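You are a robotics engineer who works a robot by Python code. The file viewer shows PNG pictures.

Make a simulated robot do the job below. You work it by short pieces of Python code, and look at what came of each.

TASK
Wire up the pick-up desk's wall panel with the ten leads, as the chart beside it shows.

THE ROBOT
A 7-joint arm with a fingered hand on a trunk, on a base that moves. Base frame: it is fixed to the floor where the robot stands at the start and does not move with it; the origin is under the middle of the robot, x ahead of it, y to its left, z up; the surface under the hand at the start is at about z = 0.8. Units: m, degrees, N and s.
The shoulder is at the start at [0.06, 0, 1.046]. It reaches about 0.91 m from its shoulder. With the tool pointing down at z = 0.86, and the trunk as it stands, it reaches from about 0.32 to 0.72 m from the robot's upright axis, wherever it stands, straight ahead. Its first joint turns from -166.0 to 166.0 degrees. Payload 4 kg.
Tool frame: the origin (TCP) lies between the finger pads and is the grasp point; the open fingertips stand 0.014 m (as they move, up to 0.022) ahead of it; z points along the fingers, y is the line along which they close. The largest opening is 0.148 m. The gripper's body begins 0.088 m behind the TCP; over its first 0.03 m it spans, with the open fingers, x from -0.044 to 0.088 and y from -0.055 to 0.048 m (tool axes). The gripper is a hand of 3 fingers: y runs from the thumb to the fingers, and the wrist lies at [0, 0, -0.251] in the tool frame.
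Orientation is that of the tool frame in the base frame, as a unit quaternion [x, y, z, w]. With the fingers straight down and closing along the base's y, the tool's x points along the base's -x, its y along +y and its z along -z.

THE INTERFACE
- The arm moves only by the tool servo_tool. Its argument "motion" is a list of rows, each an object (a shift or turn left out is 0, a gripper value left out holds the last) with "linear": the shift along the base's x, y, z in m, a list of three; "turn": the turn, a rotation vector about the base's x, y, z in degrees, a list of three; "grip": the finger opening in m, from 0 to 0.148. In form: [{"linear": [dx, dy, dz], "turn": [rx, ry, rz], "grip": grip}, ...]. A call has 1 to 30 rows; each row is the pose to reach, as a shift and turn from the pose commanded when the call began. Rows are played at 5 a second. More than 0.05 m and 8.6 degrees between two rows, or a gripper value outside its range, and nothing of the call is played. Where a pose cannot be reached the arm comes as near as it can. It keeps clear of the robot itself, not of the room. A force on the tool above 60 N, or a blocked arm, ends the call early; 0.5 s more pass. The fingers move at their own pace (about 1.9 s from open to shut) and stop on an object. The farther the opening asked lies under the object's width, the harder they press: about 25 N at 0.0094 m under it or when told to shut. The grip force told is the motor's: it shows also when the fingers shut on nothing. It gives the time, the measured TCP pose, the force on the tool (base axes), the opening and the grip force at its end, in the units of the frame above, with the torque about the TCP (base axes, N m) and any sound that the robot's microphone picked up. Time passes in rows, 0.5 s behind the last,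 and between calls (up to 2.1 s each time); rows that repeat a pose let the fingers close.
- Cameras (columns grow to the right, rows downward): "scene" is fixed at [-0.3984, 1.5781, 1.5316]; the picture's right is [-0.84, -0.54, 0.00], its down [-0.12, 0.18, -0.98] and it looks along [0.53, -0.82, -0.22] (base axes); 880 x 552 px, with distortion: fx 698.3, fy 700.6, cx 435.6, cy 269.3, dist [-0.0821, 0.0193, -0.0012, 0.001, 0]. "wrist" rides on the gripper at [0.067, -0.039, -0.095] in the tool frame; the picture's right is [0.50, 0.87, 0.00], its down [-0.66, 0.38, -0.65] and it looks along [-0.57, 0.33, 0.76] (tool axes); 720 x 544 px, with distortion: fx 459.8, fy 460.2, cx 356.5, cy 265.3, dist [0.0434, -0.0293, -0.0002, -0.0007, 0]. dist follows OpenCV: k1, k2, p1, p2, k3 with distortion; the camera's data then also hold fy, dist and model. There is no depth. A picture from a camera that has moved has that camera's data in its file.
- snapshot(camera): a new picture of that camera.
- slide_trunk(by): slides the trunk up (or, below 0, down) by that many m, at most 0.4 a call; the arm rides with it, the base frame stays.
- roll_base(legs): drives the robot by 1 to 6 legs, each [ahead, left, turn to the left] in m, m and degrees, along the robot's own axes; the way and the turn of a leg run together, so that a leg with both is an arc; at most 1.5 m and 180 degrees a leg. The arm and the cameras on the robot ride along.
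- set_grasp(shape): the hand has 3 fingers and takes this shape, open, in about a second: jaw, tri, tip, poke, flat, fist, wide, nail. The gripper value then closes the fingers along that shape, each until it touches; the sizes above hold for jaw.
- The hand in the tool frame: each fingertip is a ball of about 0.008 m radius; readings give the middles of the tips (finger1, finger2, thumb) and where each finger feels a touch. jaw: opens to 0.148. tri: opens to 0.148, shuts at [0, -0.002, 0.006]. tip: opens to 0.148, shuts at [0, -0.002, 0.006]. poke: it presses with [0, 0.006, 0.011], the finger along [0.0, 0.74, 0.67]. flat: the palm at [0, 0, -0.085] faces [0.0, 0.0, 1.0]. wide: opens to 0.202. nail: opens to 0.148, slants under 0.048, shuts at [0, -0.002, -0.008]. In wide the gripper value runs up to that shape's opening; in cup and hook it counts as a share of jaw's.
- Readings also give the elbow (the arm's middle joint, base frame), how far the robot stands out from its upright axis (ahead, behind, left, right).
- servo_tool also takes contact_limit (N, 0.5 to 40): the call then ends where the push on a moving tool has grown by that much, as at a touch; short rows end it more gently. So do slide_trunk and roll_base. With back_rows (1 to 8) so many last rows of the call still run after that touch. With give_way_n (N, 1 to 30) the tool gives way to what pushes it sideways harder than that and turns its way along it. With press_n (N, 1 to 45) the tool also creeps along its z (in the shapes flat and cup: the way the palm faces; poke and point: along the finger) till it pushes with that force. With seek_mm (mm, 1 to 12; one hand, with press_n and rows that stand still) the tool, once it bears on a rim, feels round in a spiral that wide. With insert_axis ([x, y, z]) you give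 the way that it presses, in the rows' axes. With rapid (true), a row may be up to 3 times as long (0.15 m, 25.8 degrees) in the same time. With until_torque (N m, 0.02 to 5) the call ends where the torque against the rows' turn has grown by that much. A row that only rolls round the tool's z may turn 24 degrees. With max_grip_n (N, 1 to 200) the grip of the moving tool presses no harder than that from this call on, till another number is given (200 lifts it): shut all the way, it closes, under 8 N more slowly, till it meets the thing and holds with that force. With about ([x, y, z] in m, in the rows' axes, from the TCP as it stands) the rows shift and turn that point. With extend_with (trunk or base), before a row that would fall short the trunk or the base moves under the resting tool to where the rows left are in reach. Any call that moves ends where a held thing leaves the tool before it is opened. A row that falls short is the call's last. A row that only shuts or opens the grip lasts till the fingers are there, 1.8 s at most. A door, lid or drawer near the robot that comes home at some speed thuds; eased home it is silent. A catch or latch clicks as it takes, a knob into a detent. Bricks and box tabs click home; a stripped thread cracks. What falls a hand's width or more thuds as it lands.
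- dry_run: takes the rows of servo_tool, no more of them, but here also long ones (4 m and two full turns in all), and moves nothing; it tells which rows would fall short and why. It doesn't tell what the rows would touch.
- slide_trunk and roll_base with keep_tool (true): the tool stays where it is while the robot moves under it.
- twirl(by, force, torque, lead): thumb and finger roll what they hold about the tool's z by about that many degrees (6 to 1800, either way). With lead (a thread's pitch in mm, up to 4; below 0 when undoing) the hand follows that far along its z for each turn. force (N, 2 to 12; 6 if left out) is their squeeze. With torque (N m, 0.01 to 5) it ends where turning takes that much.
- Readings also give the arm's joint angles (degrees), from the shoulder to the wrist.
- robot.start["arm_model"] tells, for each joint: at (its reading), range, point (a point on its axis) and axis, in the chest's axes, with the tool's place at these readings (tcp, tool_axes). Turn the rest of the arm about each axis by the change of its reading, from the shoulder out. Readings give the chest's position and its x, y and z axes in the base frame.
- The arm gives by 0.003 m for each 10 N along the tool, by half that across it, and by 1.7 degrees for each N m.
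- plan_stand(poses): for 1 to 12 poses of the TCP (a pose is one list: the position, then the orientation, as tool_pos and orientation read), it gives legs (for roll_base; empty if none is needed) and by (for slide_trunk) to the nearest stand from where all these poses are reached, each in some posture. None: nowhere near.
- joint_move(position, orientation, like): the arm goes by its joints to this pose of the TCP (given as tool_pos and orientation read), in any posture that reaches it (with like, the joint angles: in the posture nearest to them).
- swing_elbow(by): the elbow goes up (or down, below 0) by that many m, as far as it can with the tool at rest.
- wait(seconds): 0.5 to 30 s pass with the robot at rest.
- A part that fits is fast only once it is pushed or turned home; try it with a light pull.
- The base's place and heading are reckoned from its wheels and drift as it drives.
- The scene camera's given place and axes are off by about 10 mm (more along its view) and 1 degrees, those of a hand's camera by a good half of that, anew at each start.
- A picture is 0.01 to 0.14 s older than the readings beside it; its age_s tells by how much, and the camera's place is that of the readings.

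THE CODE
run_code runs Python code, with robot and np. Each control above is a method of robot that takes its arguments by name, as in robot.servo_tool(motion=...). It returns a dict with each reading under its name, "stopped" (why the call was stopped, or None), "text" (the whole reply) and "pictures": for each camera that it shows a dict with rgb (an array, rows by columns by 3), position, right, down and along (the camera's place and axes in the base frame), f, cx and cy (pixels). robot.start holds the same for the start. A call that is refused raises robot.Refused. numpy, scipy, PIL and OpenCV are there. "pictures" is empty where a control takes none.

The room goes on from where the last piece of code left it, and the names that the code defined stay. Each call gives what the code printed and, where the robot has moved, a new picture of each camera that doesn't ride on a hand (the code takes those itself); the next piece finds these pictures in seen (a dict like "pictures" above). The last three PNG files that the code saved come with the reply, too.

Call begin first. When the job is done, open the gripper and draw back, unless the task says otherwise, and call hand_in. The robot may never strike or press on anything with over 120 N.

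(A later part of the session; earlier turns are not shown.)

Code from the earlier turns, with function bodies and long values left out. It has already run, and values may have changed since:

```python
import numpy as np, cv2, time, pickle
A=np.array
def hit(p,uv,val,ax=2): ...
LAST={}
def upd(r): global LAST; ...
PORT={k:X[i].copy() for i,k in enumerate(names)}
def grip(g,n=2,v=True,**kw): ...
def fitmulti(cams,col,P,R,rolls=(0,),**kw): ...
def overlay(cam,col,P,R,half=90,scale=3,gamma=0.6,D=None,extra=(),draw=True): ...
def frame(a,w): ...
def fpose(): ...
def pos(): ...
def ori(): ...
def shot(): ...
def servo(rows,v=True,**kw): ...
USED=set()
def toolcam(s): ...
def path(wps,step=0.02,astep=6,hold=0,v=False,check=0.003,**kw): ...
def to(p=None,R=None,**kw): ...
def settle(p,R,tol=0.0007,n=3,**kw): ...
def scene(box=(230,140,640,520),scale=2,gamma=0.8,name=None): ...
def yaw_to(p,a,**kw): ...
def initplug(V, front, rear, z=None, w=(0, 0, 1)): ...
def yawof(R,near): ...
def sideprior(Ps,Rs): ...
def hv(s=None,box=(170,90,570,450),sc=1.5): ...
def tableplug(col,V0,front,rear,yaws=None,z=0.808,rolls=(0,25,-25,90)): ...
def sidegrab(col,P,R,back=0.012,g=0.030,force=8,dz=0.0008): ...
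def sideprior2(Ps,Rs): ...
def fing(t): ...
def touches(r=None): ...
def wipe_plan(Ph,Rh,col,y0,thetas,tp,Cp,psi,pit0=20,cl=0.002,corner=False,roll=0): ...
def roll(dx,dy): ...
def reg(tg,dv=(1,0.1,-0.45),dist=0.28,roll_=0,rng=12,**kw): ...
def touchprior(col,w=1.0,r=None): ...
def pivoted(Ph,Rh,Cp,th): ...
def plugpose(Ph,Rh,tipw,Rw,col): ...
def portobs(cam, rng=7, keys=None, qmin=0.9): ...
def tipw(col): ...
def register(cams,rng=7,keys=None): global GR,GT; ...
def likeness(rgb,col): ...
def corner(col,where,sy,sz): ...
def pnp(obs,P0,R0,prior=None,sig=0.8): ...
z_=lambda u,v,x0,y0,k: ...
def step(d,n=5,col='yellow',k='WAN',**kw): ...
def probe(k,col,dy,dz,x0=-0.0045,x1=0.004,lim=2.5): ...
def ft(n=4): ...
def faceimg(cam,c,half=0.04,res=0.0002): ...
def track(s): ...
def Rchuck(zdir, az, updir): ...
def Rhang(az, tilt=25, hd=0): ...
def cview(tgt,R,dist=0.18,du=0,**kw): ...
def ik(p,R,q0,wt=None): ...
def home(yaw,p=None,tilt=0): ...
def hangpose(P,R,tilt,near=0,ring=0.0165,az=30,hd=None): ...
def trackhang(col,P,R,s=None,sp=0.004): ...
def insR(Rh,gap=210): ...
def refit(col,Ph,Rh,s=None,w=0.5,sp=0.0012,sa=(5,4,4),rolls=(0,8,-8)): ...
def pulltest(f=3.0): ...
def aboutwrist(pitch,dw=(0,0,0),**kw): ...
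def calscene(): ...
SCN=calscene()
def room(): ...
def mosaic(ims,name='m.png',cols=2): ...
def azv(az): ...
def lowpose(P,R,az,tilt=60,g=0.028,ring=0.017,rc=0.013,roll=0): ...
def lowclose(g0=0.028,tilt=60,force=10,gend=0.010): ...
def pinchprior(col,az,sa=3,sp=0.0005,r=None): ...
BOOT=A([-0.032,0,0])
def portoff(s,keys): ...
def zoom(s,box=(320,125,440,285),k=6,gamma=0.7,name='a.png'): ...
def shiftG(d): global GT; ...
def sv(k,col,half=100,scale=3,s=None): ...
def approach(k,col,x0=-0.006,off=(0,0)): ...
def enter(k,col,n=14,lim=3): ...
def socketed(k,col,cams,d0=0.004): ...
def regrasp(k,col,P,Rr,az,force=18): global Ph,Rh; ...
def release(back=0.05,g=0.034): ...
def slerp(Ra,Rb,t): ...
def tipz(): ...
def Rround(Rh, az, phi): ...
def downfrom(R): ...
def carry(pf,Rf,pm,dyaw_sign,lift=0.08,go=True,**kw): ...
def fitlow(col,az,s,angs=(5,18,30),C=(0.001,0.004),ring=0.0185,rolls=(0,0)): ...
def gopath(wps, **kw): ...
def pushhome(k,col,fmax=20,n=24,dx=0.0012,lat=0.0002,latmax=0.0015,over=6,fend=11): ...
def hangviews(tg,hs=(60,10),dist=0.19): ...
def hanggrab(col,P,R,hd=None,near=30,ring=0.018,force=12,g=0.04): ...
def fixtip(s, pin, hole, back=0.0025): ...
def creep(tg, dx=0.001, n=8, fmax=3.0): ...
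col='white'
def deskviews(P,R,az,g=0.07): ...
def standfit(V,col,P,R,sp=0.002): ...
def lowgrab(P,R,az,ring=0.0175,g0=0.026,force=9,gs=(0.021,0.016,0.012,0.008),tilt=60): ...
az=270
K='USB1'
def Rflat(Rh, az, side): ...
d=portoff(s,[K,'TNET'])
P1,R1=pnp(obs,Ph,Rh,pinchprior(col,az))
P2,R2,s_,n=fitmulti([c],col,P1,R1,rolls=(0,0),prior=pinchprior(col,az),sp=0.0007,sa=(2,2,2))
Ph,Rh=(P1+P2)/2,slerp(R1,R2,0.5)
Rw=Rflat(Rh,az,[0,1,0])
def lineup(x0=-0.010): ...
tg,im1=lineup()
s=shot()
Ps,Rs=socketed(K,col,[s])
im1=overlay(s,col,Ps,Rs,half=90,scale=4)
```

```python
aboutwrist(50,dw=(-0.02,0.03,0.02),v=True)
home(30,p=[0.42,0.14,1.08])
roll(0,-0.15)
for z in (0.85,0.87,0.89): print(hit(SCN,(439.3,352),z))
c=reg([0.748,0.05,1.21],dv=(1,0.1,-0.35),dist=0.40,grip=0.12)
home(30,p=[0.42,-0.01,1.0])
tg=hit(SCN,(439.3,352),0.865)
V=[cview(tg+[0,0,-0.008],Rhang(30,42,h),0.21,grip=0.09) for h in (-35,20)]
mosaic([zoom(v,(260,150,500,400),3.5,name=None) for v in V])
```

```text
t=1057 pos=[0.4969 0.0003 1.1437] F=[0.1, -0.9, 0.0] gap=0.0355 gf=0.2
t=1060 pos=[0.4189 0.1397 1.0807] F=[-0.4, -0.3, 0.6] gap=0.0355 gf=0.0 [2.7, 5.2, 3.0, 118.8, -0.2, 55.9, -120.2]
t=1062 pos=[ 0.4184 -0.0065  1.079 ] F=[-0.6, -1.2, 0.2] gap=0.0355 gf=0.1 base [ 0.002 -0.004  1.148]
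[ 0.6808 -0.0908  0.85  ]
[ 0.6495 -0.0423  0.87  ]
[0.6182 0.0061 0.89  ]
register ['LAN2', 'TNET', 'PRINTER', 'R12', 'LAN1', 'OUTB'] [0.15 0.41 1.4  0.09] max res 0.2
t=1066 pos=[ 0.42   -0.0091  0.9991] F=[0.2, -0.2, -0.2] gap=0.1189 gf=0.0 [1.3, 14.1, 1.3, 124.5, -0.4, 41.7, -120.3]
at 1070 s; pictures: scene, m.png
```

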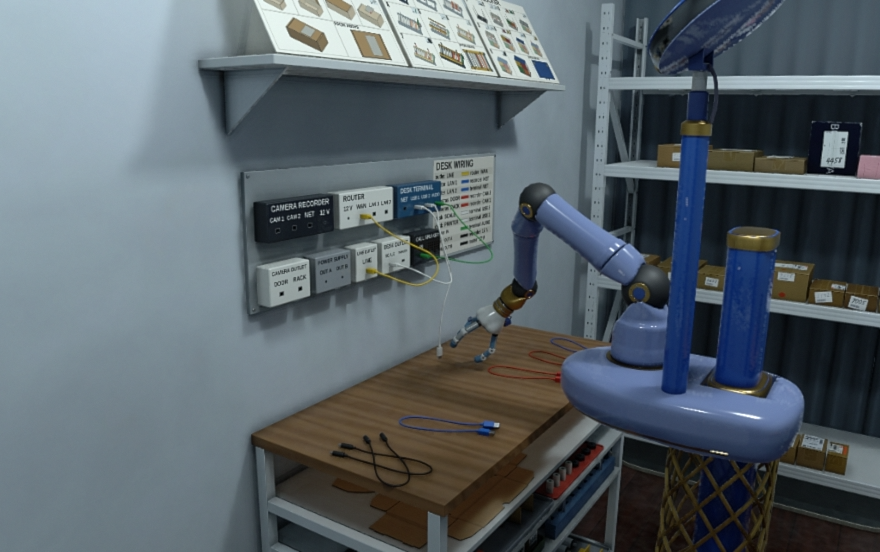

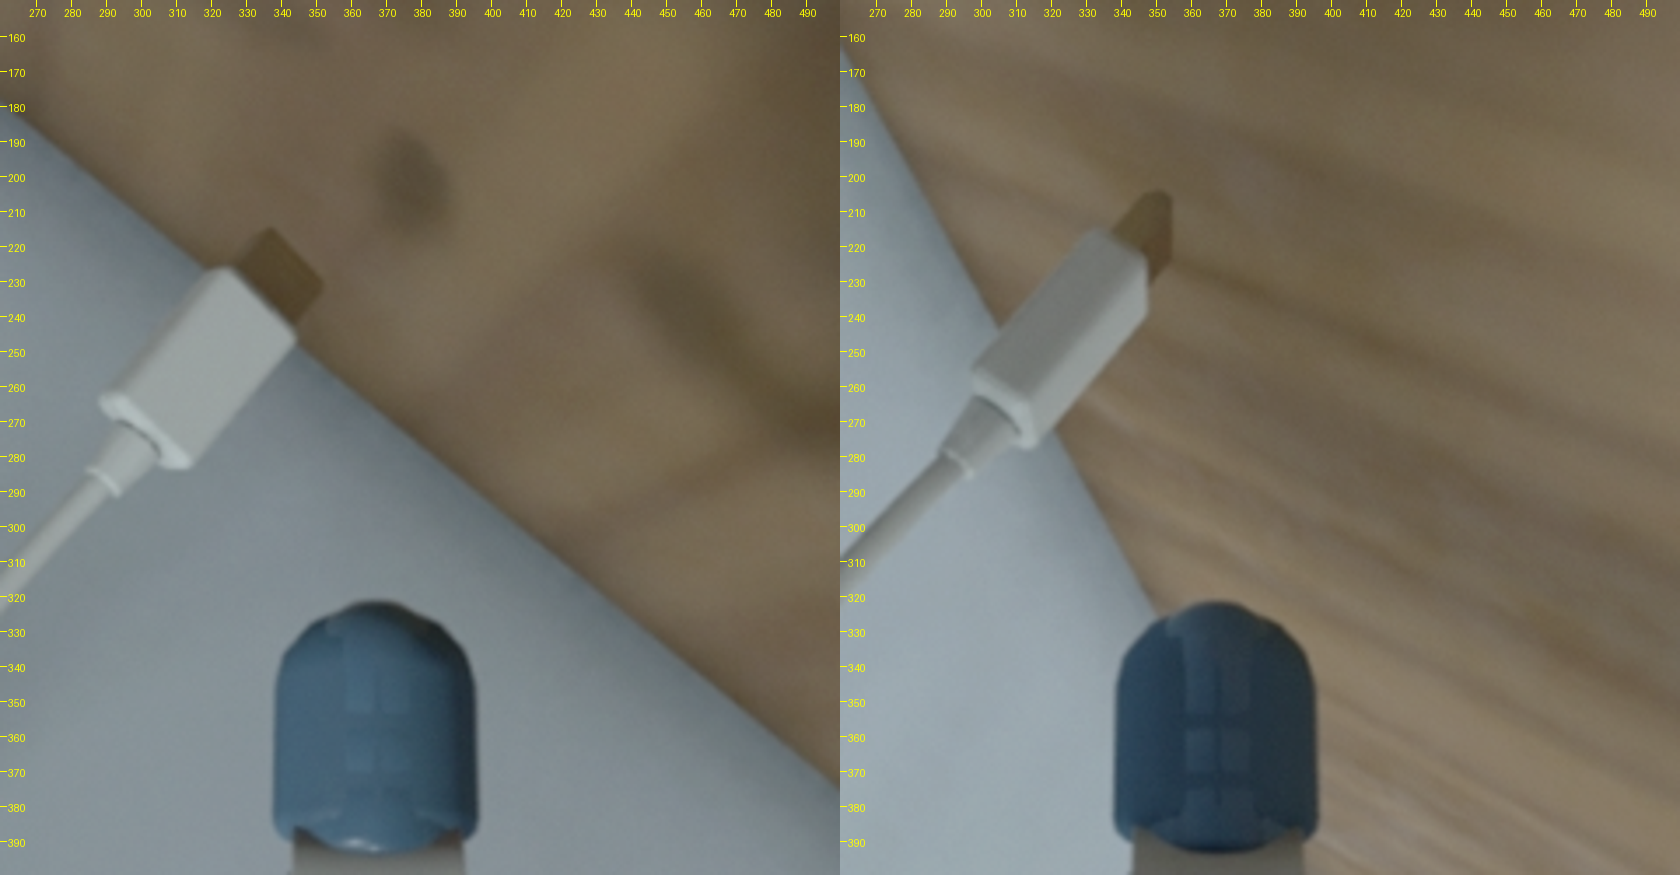

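```python
P,R=initplug(V,[(332,237),(339,227)],[(300,273),(306,266)],w=(0,1,0)); print(P,R[:,0])
P,R,s_,n=fitmulti(V,col,P,R,rolls=(0,30,60,90,120,150),sp=0.002); print(P,R.round(2),s_/n)
mosaic([overlay(v,col,P,R,half=70,scale=5) for v in V]+[hv(c,(0,0,720,544),1.3)])
print(hangpose(P,R,26))
```

```text
[ 0.6684 -0.0714  0.8508] [ 0.0148  0.0266 -0.9995]
[ 0.6681 -0.0717  0.851 ] [[ 0.    0.36  0.93]
 [ 0.01  0.93 -0.36]
 [-1.    0.01  0.  ]] 0.44075661681592204
(array([ 0.6668, -0.0713,  0.8729]), array([[-0.9071, -0.1027,  0.4082],
       [-0.1818,  0.9703, -0.1598],
       [-0.3796, -0.2192, -0.8988]]), np.float64(-21.382101188999524))
at 1070 s; pictures: m.png
```

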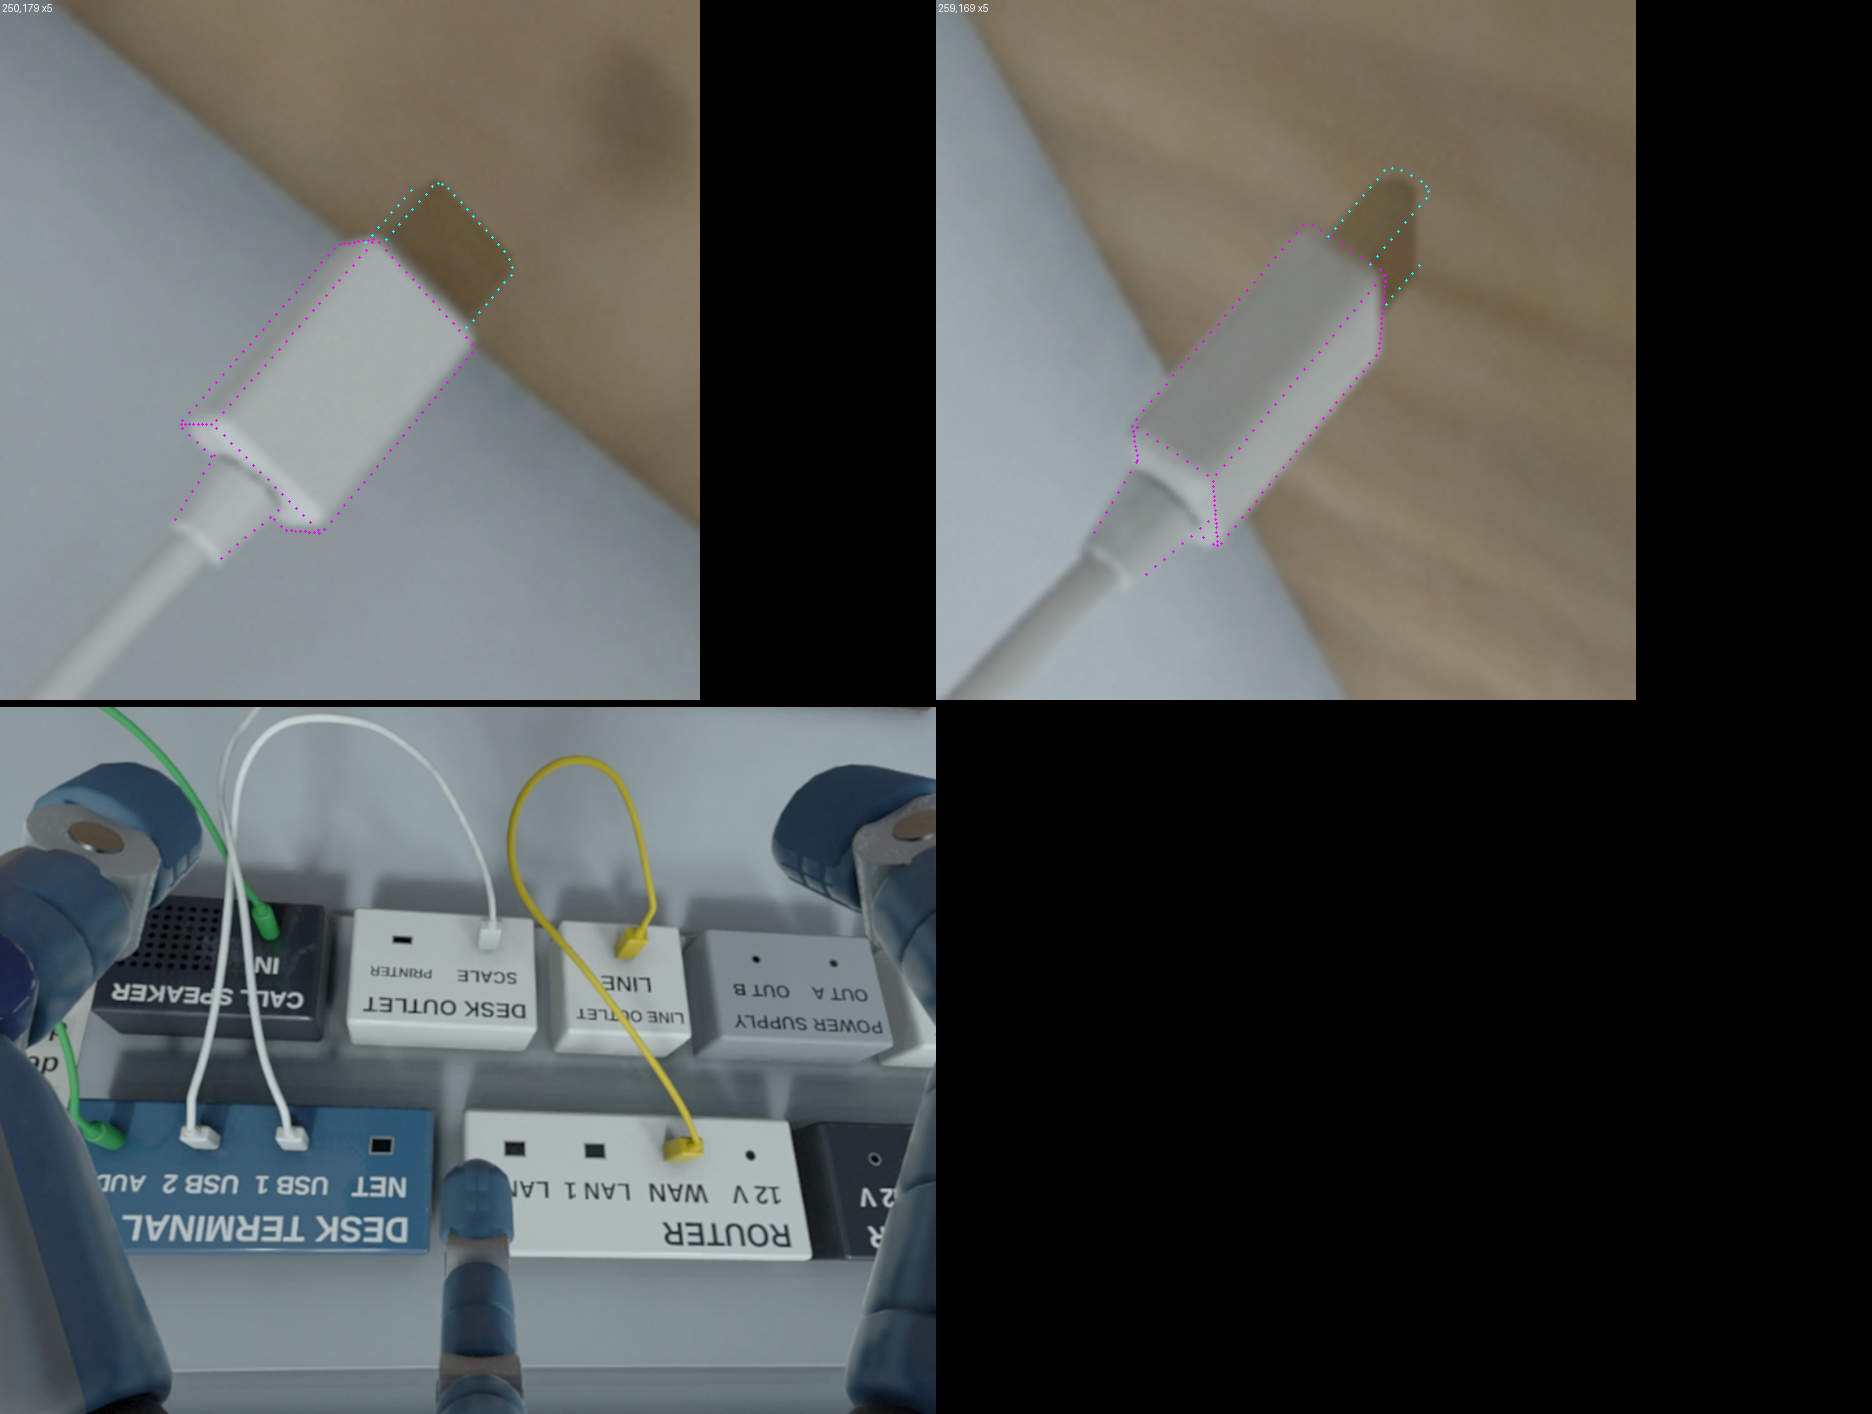

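```python
def track(col,P,R,sp=0.005,rolls=(0,0,15,-15)):
    s=shot(); pr=lambda Ps,Rs:((Ps[:,2]-P[2])/0.002)**2+((1+Rs[:,2,0])*2/np.radians(5)**2)+(1-(Rs[:,:,1]@R[:,1])**2)/np.radians(10)**2
    P2,R2,s_,n=fitmulti([s],col,P,R,rolls=rolls,sp=sp,sa=(5,2,2),prior=pr); print('shift',((P2-P)*1000).round(1),R2[:,1].round(2),round(s_/n,2)); return P2,R2,s
h=-48; pg,Rg,_=hangpose(P,R,29,hd=h); hd=A([np.cos(np.radians(h)),np.sin(np.radians(h)),0])
p0,R0=fpose()
path([(A([0.58,-0.06,0.89]),slerp(R0,Rg,0.5)),(pg-0.06*hd,Rg)],grip=0.05,hold=1)
to(pg-0.03*hd,Rg,step=0.008,hold=3)
P1,R1,s1=track(col,P,R)
mosaic([overlay(s1,col,P1,R1,half=130,scale=3),scene((330,150,560,420),3)])
```

```text
shift [ 3.8 -0.9 -1.5] [0.34 0.94 0.  ] 0.48
at 1075 s; pictures: scene, m.png
```

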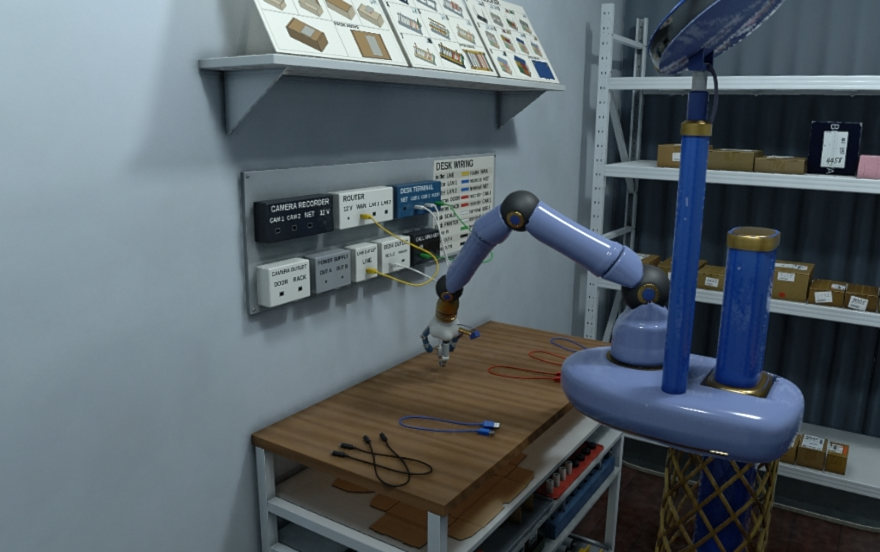

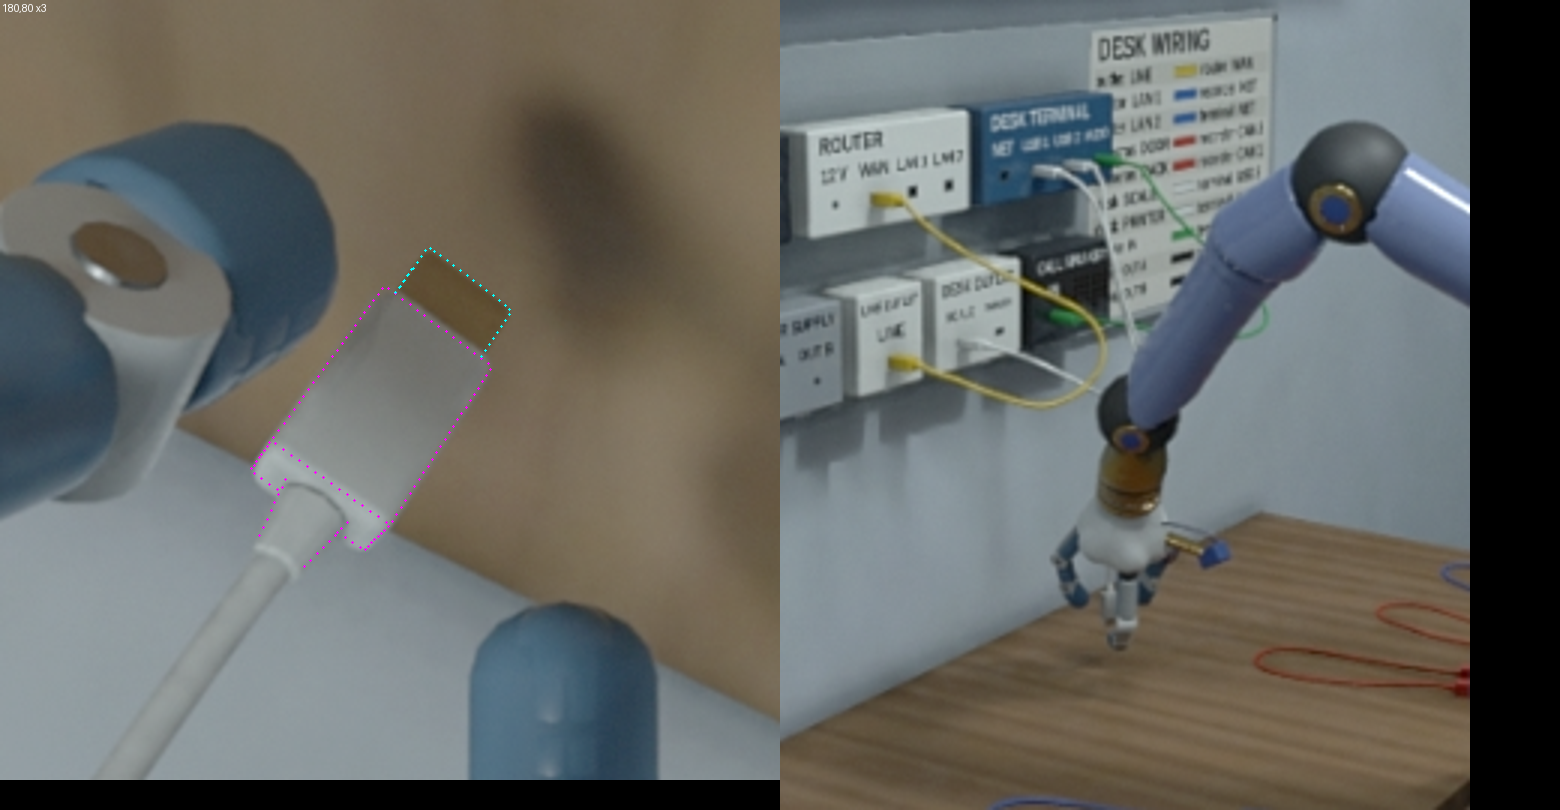

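```python
Pm=0.6*P+0.4*P1
pg,Rg,_=hangpose(Pm,R,29,hd=h,ring=0.0175); pg=pg+Rg@azv(270)*(-0.001)
to(pg,Rg,step=0.006,hold=2,grip=0.04); settle(pg,Rg)
P2,R2,s2=track(col,Pm,R,sp=0.003); im0=overlay(s2,col,P2,R2,half=110,scale=3.3)
e=P2-Pm
if 0.002<np.linalg.norm(e)<0.012: to(pg+e*0.7,Rg,hold=1,step=0.005)
grip(0,n=3,max_grip_n=12)
s=shot(); c=toolcam(s)
best=[fitmulti([c],col,A([0,0.001,0.022]),frame([0,0,1],azv(a)),rolls=(0,0),prior=touchprior(col,0.5),sp=0.0015,sa=(5,8,8)) for a in (270,300,330)]
for o in best: print(o[0],o[1][:,0].round(2),o[1][:,1].round(2),round(o[2]/o[3],2))
Ph,Rh=max(best,key=lambda o:o[2])[:2]
mosaic([im0,overlay(c,col,Ph,Rh,half=80,scale=4.5)])
```

```text
shift [ 1.7 -0.3 -0.9] [ 0.27  0.96 -0.01] 0.57
t=1080 pos=[ 0.6686 -0.0699  0.8721] F=[-0.13, 0.06, -0.09] gap=0.0095 gf=13.5 touch:[[.0061,.0058,.0067],[-.004,.0046,.004],[.0002,-.0029,.0032]]
[0.0045 0.008  0.0189] [0.25 0.16 0.96] [-0.24 -0.95  0.22] 0.36
[0.0034 0.0081 0.0194] [0.19 0.16 0.97] [ 0.53 -0.84  0.03] 0.32
[0.0024 0.0076 0.0246] [-0.03  0.28  0.96] [ 0.98 -0.16  0.08] 0.28
at 1080 s; pictures: scene, m.png
```

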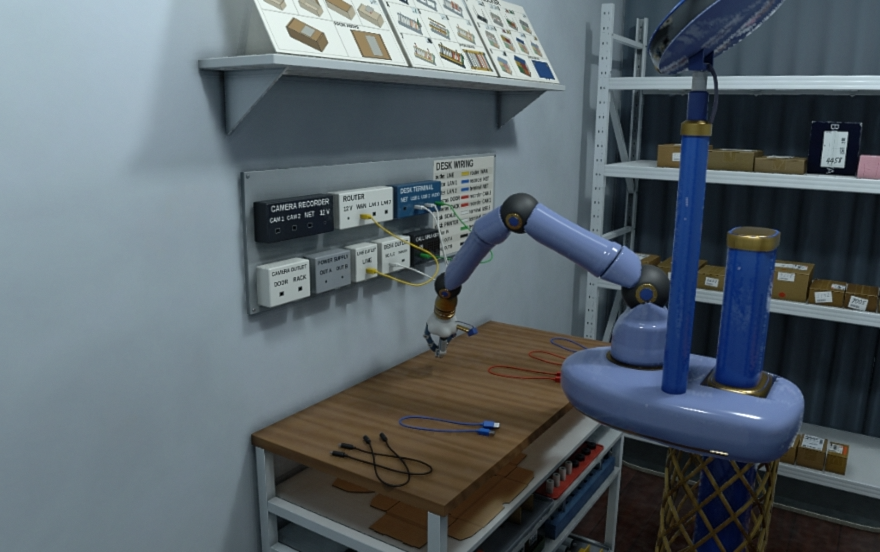

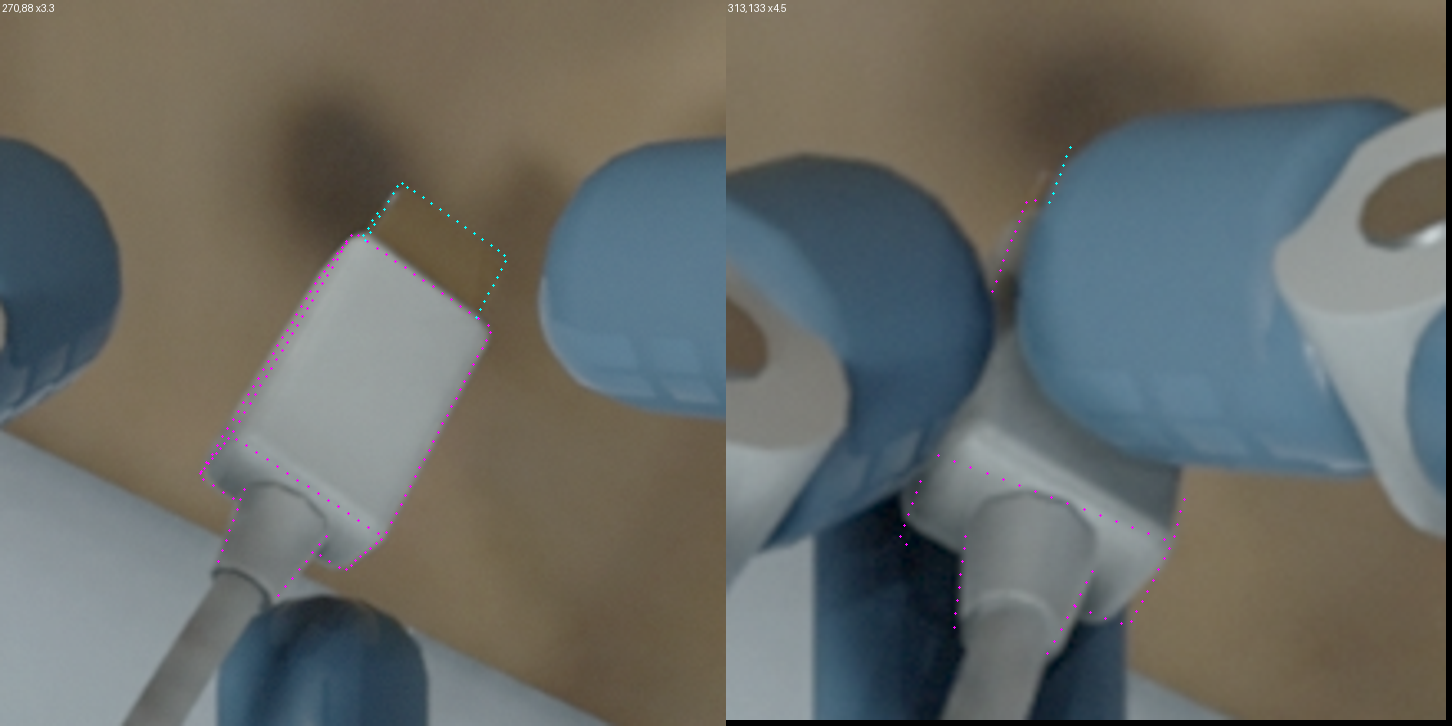

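```python
grip(0.05,n=1,v=False)
to(pos()-0.035*hd,step=0.01)
h=2; pg,Rg,_=hangpose(Pm,R,29,hd=h,ring=0.0175); hd=A([np.cos(np.radians(h)),np.sin(np.radians(h)),0])
to(pg-0.035*hd,Rg,hold=5,step=0.01)
P1,R1,s1=track(col,Pm,R,sp=0.004,rolls=(0,0,20,-20,40,-40))
mosaic([overlay(s1,col,P1,R1,half=130,scale=3),scene((330,150,560,420),3)])
```

```text
shift [2.9 0.6 1.3] [0.88 0.48 0.02] 0.33
at 1086 s; pictures: scene, m.png
```

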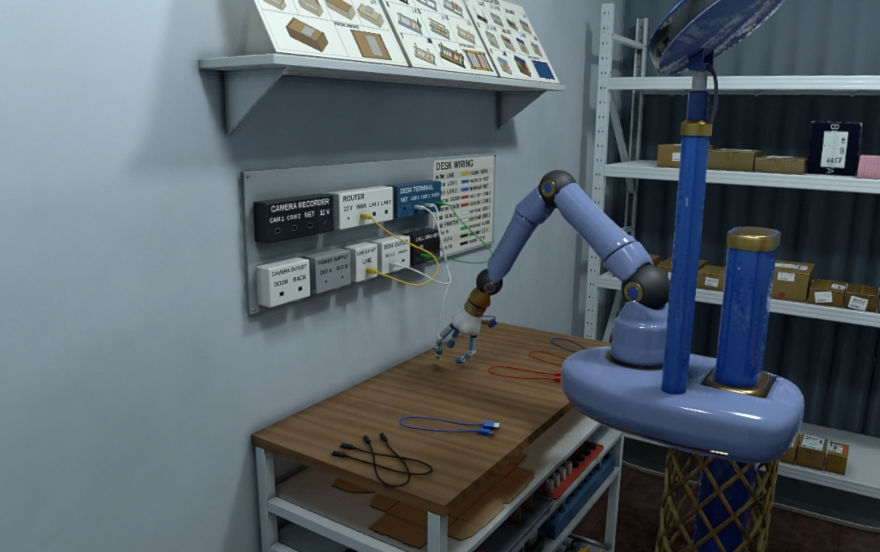

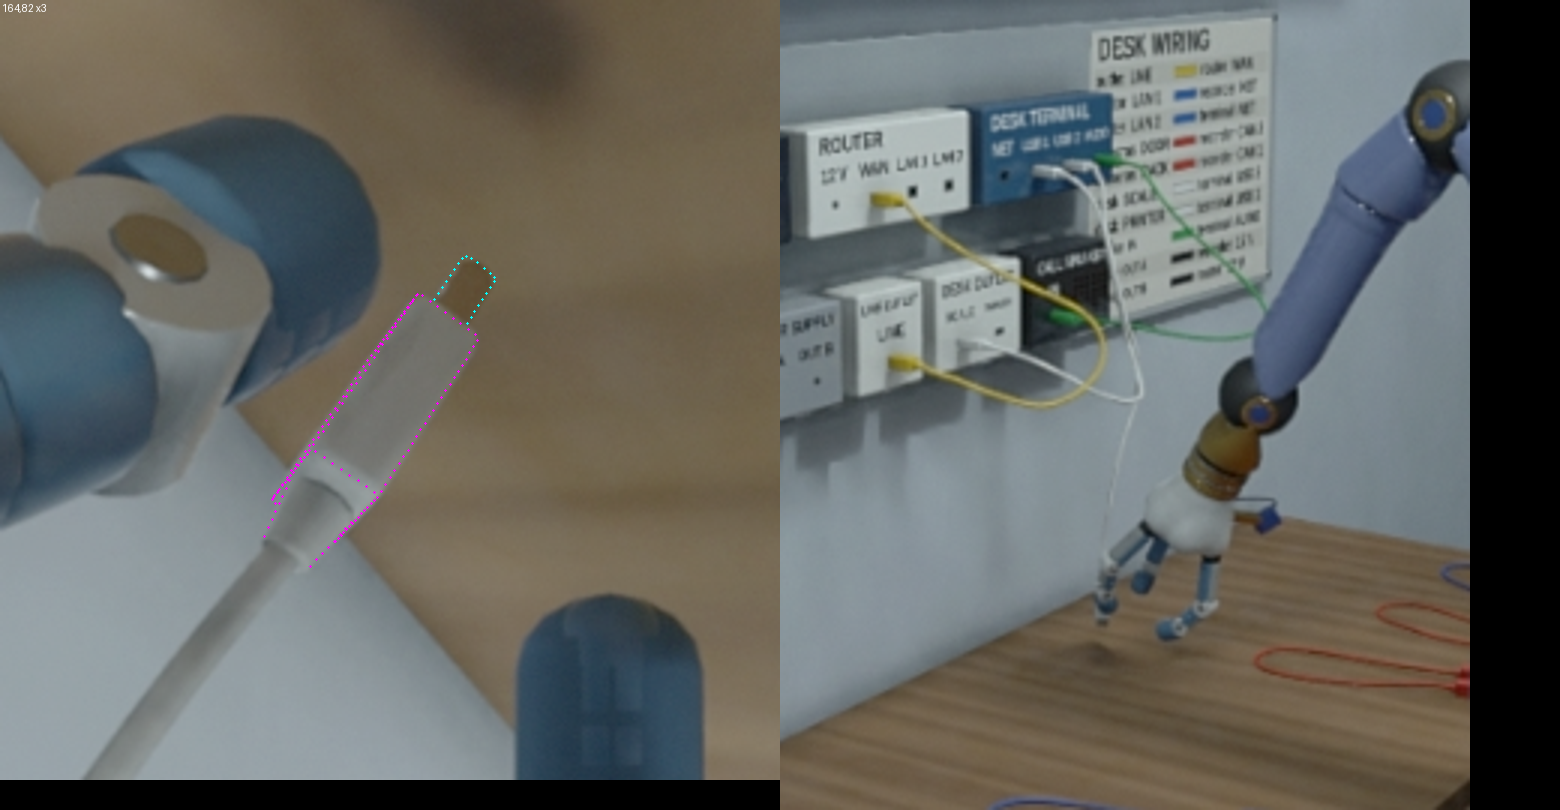

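```python
upd(robot.wait(seconds=1.5))
P2,R2,s2=track(col,P1,R1,sp=0.002,rolls=(0,0,20,-20,40,-40))
hw=np.degrees(np.arctan(R2[1,1]/R2[0,1])); print(hw)
h=hw-62; pg,Rg,_=hangpose(P2,R2,27,hd=h,ring=0.0175); hd=A([np.cos(np.radians(h)),np.sin(np.radians(h)),0])
to(pg-0.03*hd,Rg,hold=3,step=0.01)
s3=shot()
P3,R3,s_,n=fitmulti([s2,s3],col,P2,R2,rolls=(0,0,20,-20),sp=0.002,sa=(5,2,2)); print(P3,R3[:,1],s_/n)
mosaic([overlay(v,col,P3,R3,half=110,scale=3.3) for v in (s2,s3)])
```

```text
shift [-0.8 -0.1  0.5] [0.88 0.48 0.03] 0.4
28.826900979261623
[ 0.6757 -0.0692  0.849 ] [0.8941 0.4478 0.0042] 0.3432656762921338
at 1089 s; pictures: scene, m.png
```

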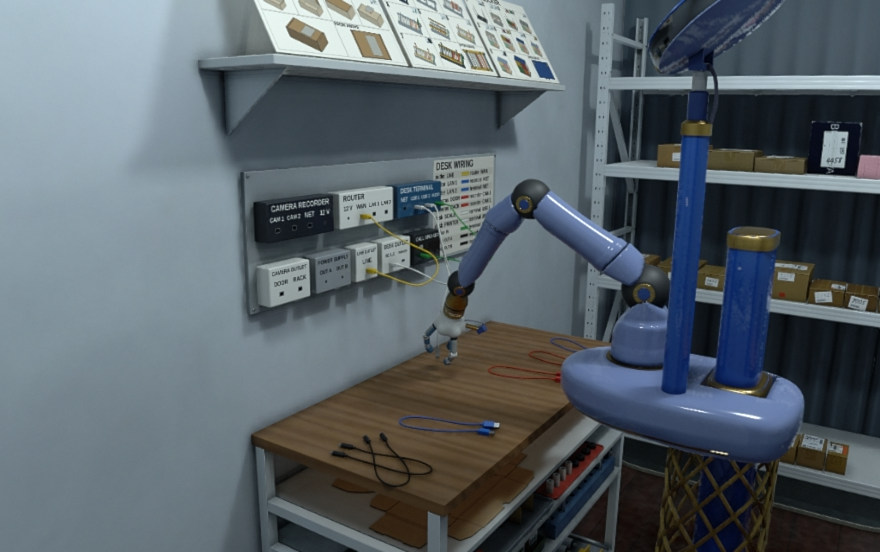

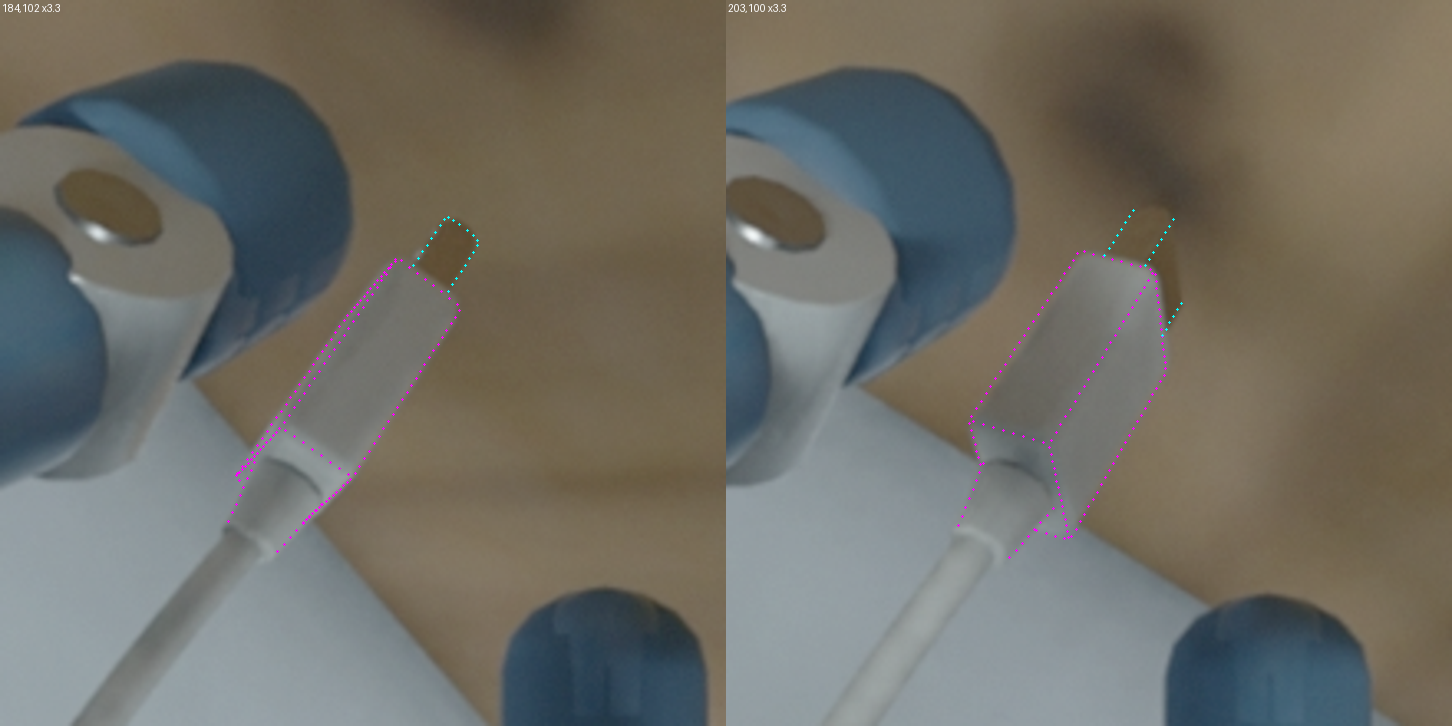

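```python
h=-36; pg,Rg,_=hangpose(P3,R3,27,hd=h,ring=0.0175)
to(pg,Rg,step=0.006,hold=2,grip=0.04); settle(pg,Rg)
P2,R2,s2=track(col,P3,R3,sp=0.003); im0=overlay(s2,col,P2,R2,half=110,scale=3.3)
e=P2-P3
if 0.002<np.linalg.norm(e)<0.012: to(pg+e*0.7,Rg,hold=1,step=0.005)
grip(0,n=3,max_grip_n=13)
def fithang(col,s=None,azs=(270,300,330)):
    s=s or shot(); c=toolcam(s)
    best=[fitmulti([c],col,A([0.002,0.0,0.021]),frame([0,0,1],azv(a)),rolls=(0,0),prior=touchprior(col,0.5),sp=0.0015,sa=(5,8,8)) for a in azs]
    for o in best: print(o[0],o[1][:,0].round(2),o[1][:,1].round(2),round(o[2]/o[3],2))
    o=max(best,key=lambda o:o[2]); return o[0],o[1],c
Ph,Rh,c=fithang(col)
mosaic([im0,overlay(c,col,Ph,Rh,half=80,scale=4.5)])
```

```text
shift [ 1.2  0.  -1.3] [ 0.89  0.45 -0.06] 0.68
t=1095 pos=[ 0.6745 -0.0672  0.8719] F=[0.09, 0.05, 0.05] gap=0.0053 gf=8.9 touch:[[.0084,.0038,.0071],[-.0047,.0044,.0036],[.0014,-.005,.0049]]
[0.0092 0.0043 0.0201] [0.46 0.04 0.89] [-0.47 -0.83  0.29] 0.29
[-0.0001  0.0053  0.0277] [-0.12  0.19  0.97] [ 0.88 -0.44  0.19] 0.46
[-0.0002  0.0054  0.0278] [-0.14  0.18  0.97] [ 0.87 -0.44  0.2 ] 0.58
at 1095 s; pictures: scene, m.png
```

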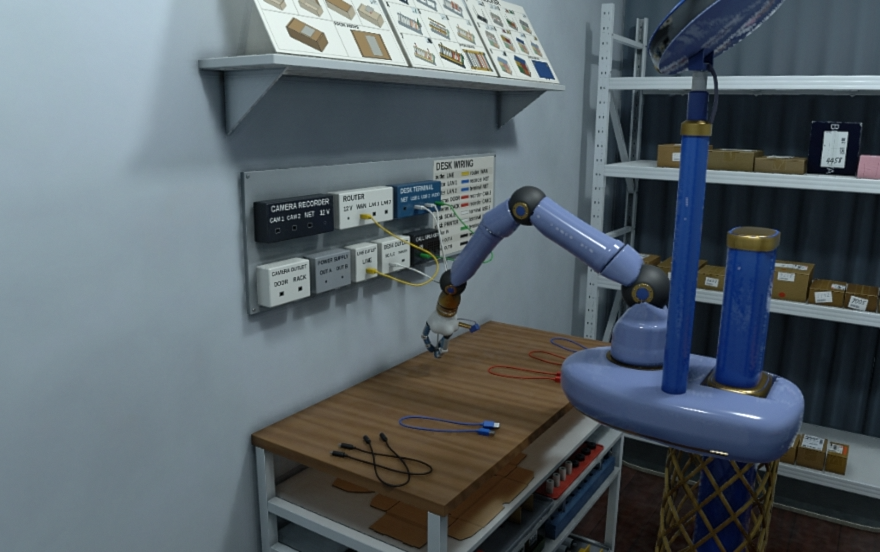

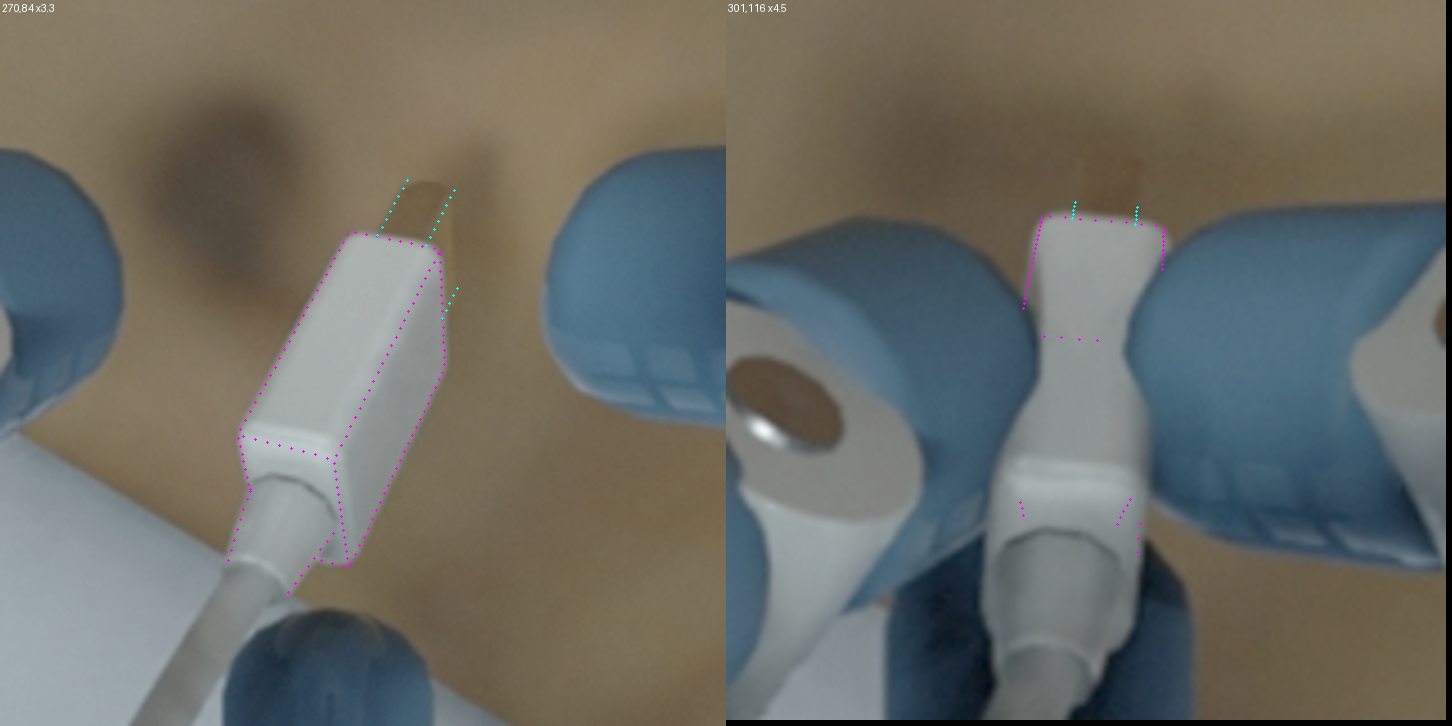

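```python
grip(0,n=2,max_grip_n=15)
s=shot(); c=toolcam(s)
obs=[(c,corner(col,'front',1,-1),(370.8,163.6)),(c,corner(col,'front',1,1),(399,166)),(c,corner(col,'rear',1,-1),(363,219.3)),(c,corner(col,'rear',1,1),(394,220.4)),(c,BOOT,(372,266)),(c,corner(col,'tip',1,0),(387,151))]
Ph,Rh=pnp(obs,A([0.004,0.002,0.021]),frame([0.1,0,1],azv(330)),touchprior(col,0.5)); print(Ph,Rh[:,0],Rh[:,1])
mosaic([overlay(c,col,Ph,Rh,half=80,scale=4.5),zoom(s,(310,120,450,280),4.5,name=None)])
```

```text
t=1095 pos=[ 0.6745 -0.0672  0.8719] F=[0.0, 0.23, 0.06] gap=0.0054 gf=10.7 touch:[[.008,.0028,.0068],[-.0058,.0031,.0043],[.0023,-.0037,.0055]]
pnp res [-0.2  0.4  0.2  0.7 -1.4 -0.6  0.2  1.6  1.  -1.2 -0.1 -0.8]
[0.0047 0.0022 0.0194] [0.1477 0.0444 0.988 ] [ 0.8758 -0.4701 -0.1098]
at 1095 s; pictures: scene, m.png
```

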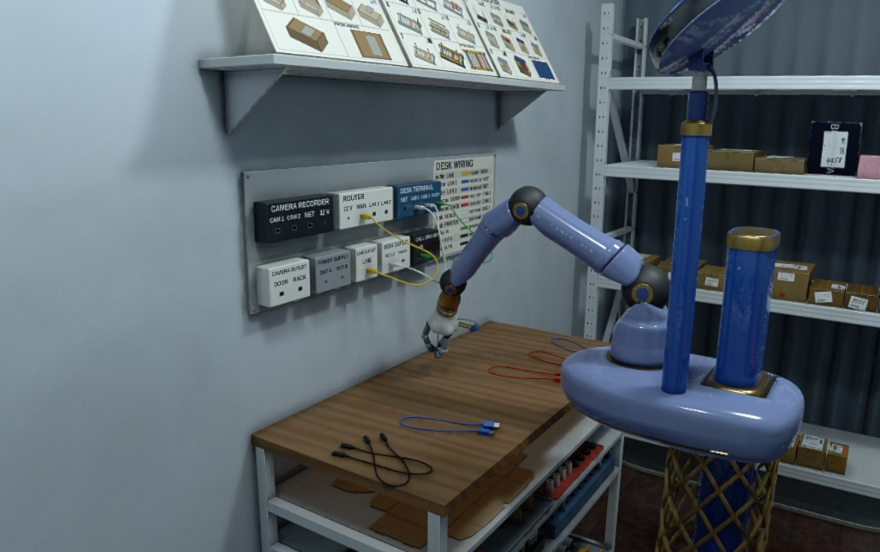

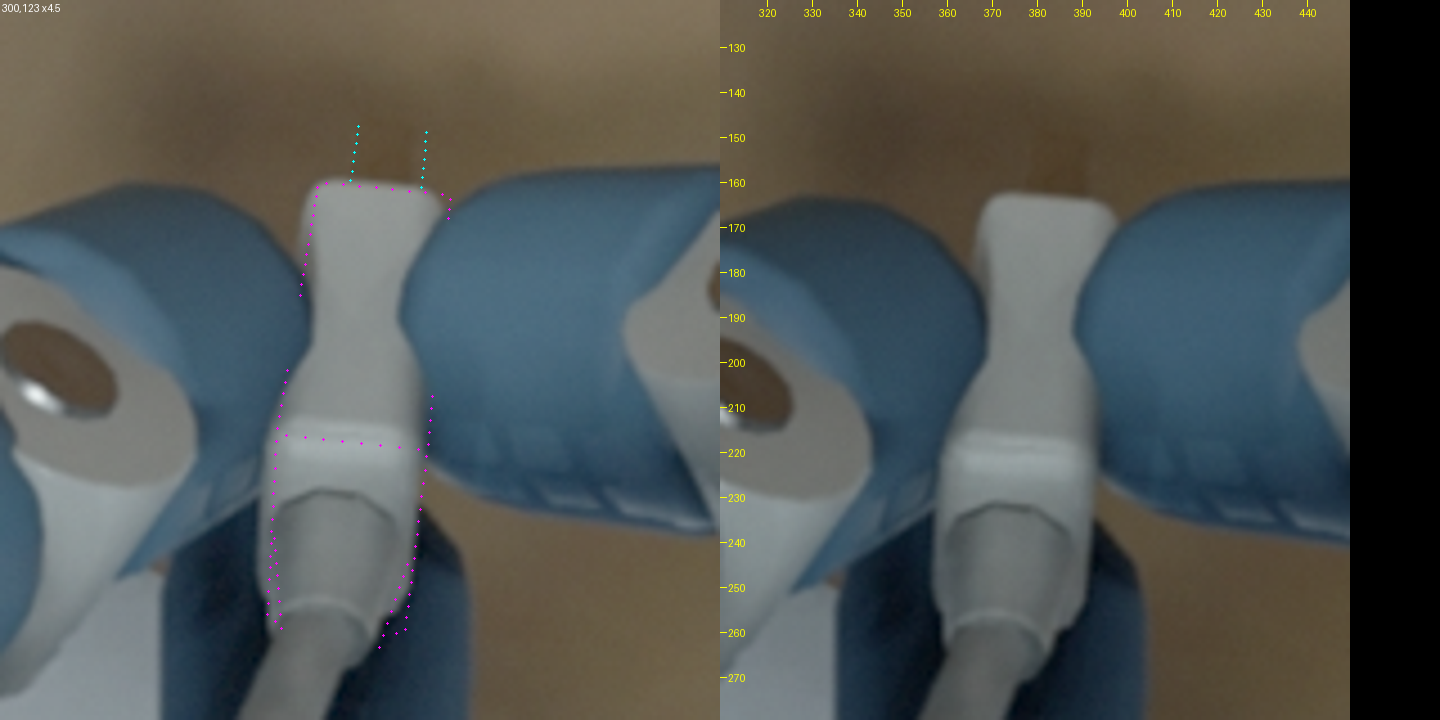

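```python
K='PRINTER'
Rw=Rflat(Rh,210,[0,0,1])
pf,Rf=plugpose(Ph,Rh,PORT[K]+[-0.028,0,0],Rw,col); p0,R0=fpose(); print(pf)
wps=[(A([0.63,-0.06,0.92]),R0),(A([0.54,-0.04,1.02]),slerp(R0,Rf,0.25)),(A([0.53,-0.02,1.15]),slerp(R0,Rf,0.55))]
r=path(wps,hold=1,v=True,contact_limit=4); im0=scene((330,150,560,420),3)
if not r['stopped']:
    r=path([(A([0.60,-0.005,1.18]),slerp(R0,Rf,0.85)),(pf+[-0.02,0,0.012],Rf),(pf,Rf)],hold=2,v=True,contact_limit=4)
print(LAST['joint angles'])
s=shot(); d=portoff(s,[K])
mosaic([im0,scene((330,150,560,420),3),zoom(s,(310,100,450,280),4.5,name=None),hv(s,(0,0,720,544),1.2)])
```

```text
[0.6897 0.0017 1.1367]
t=1109 pos=[ 0.5291 -0.0196  1.1519] F=[0.5, -0.3, -1.3] gap=0.0054 gf=10.8 touch:[[.0076,.0033,.007],[-.0036,.0031,.0042],[.0027,-.005,.0053]]
t=1117 pos=[0.6904 0.0027 1.1344] F=[-0.38, 0.16, -0.33] gap=0.0054 gf=10.7 touch:[[.0068,.0044,.0068],[-.0043,.0016,.0036],[.0026,-.0039,.006]]
[-54.2, 78.3, -74.6, 122.0, 10.0, -75.9, -84.1]
port offsets {'PRINTER': array([1.4, 1.9])}
at 1117 s; pictures: scene, m.png
```

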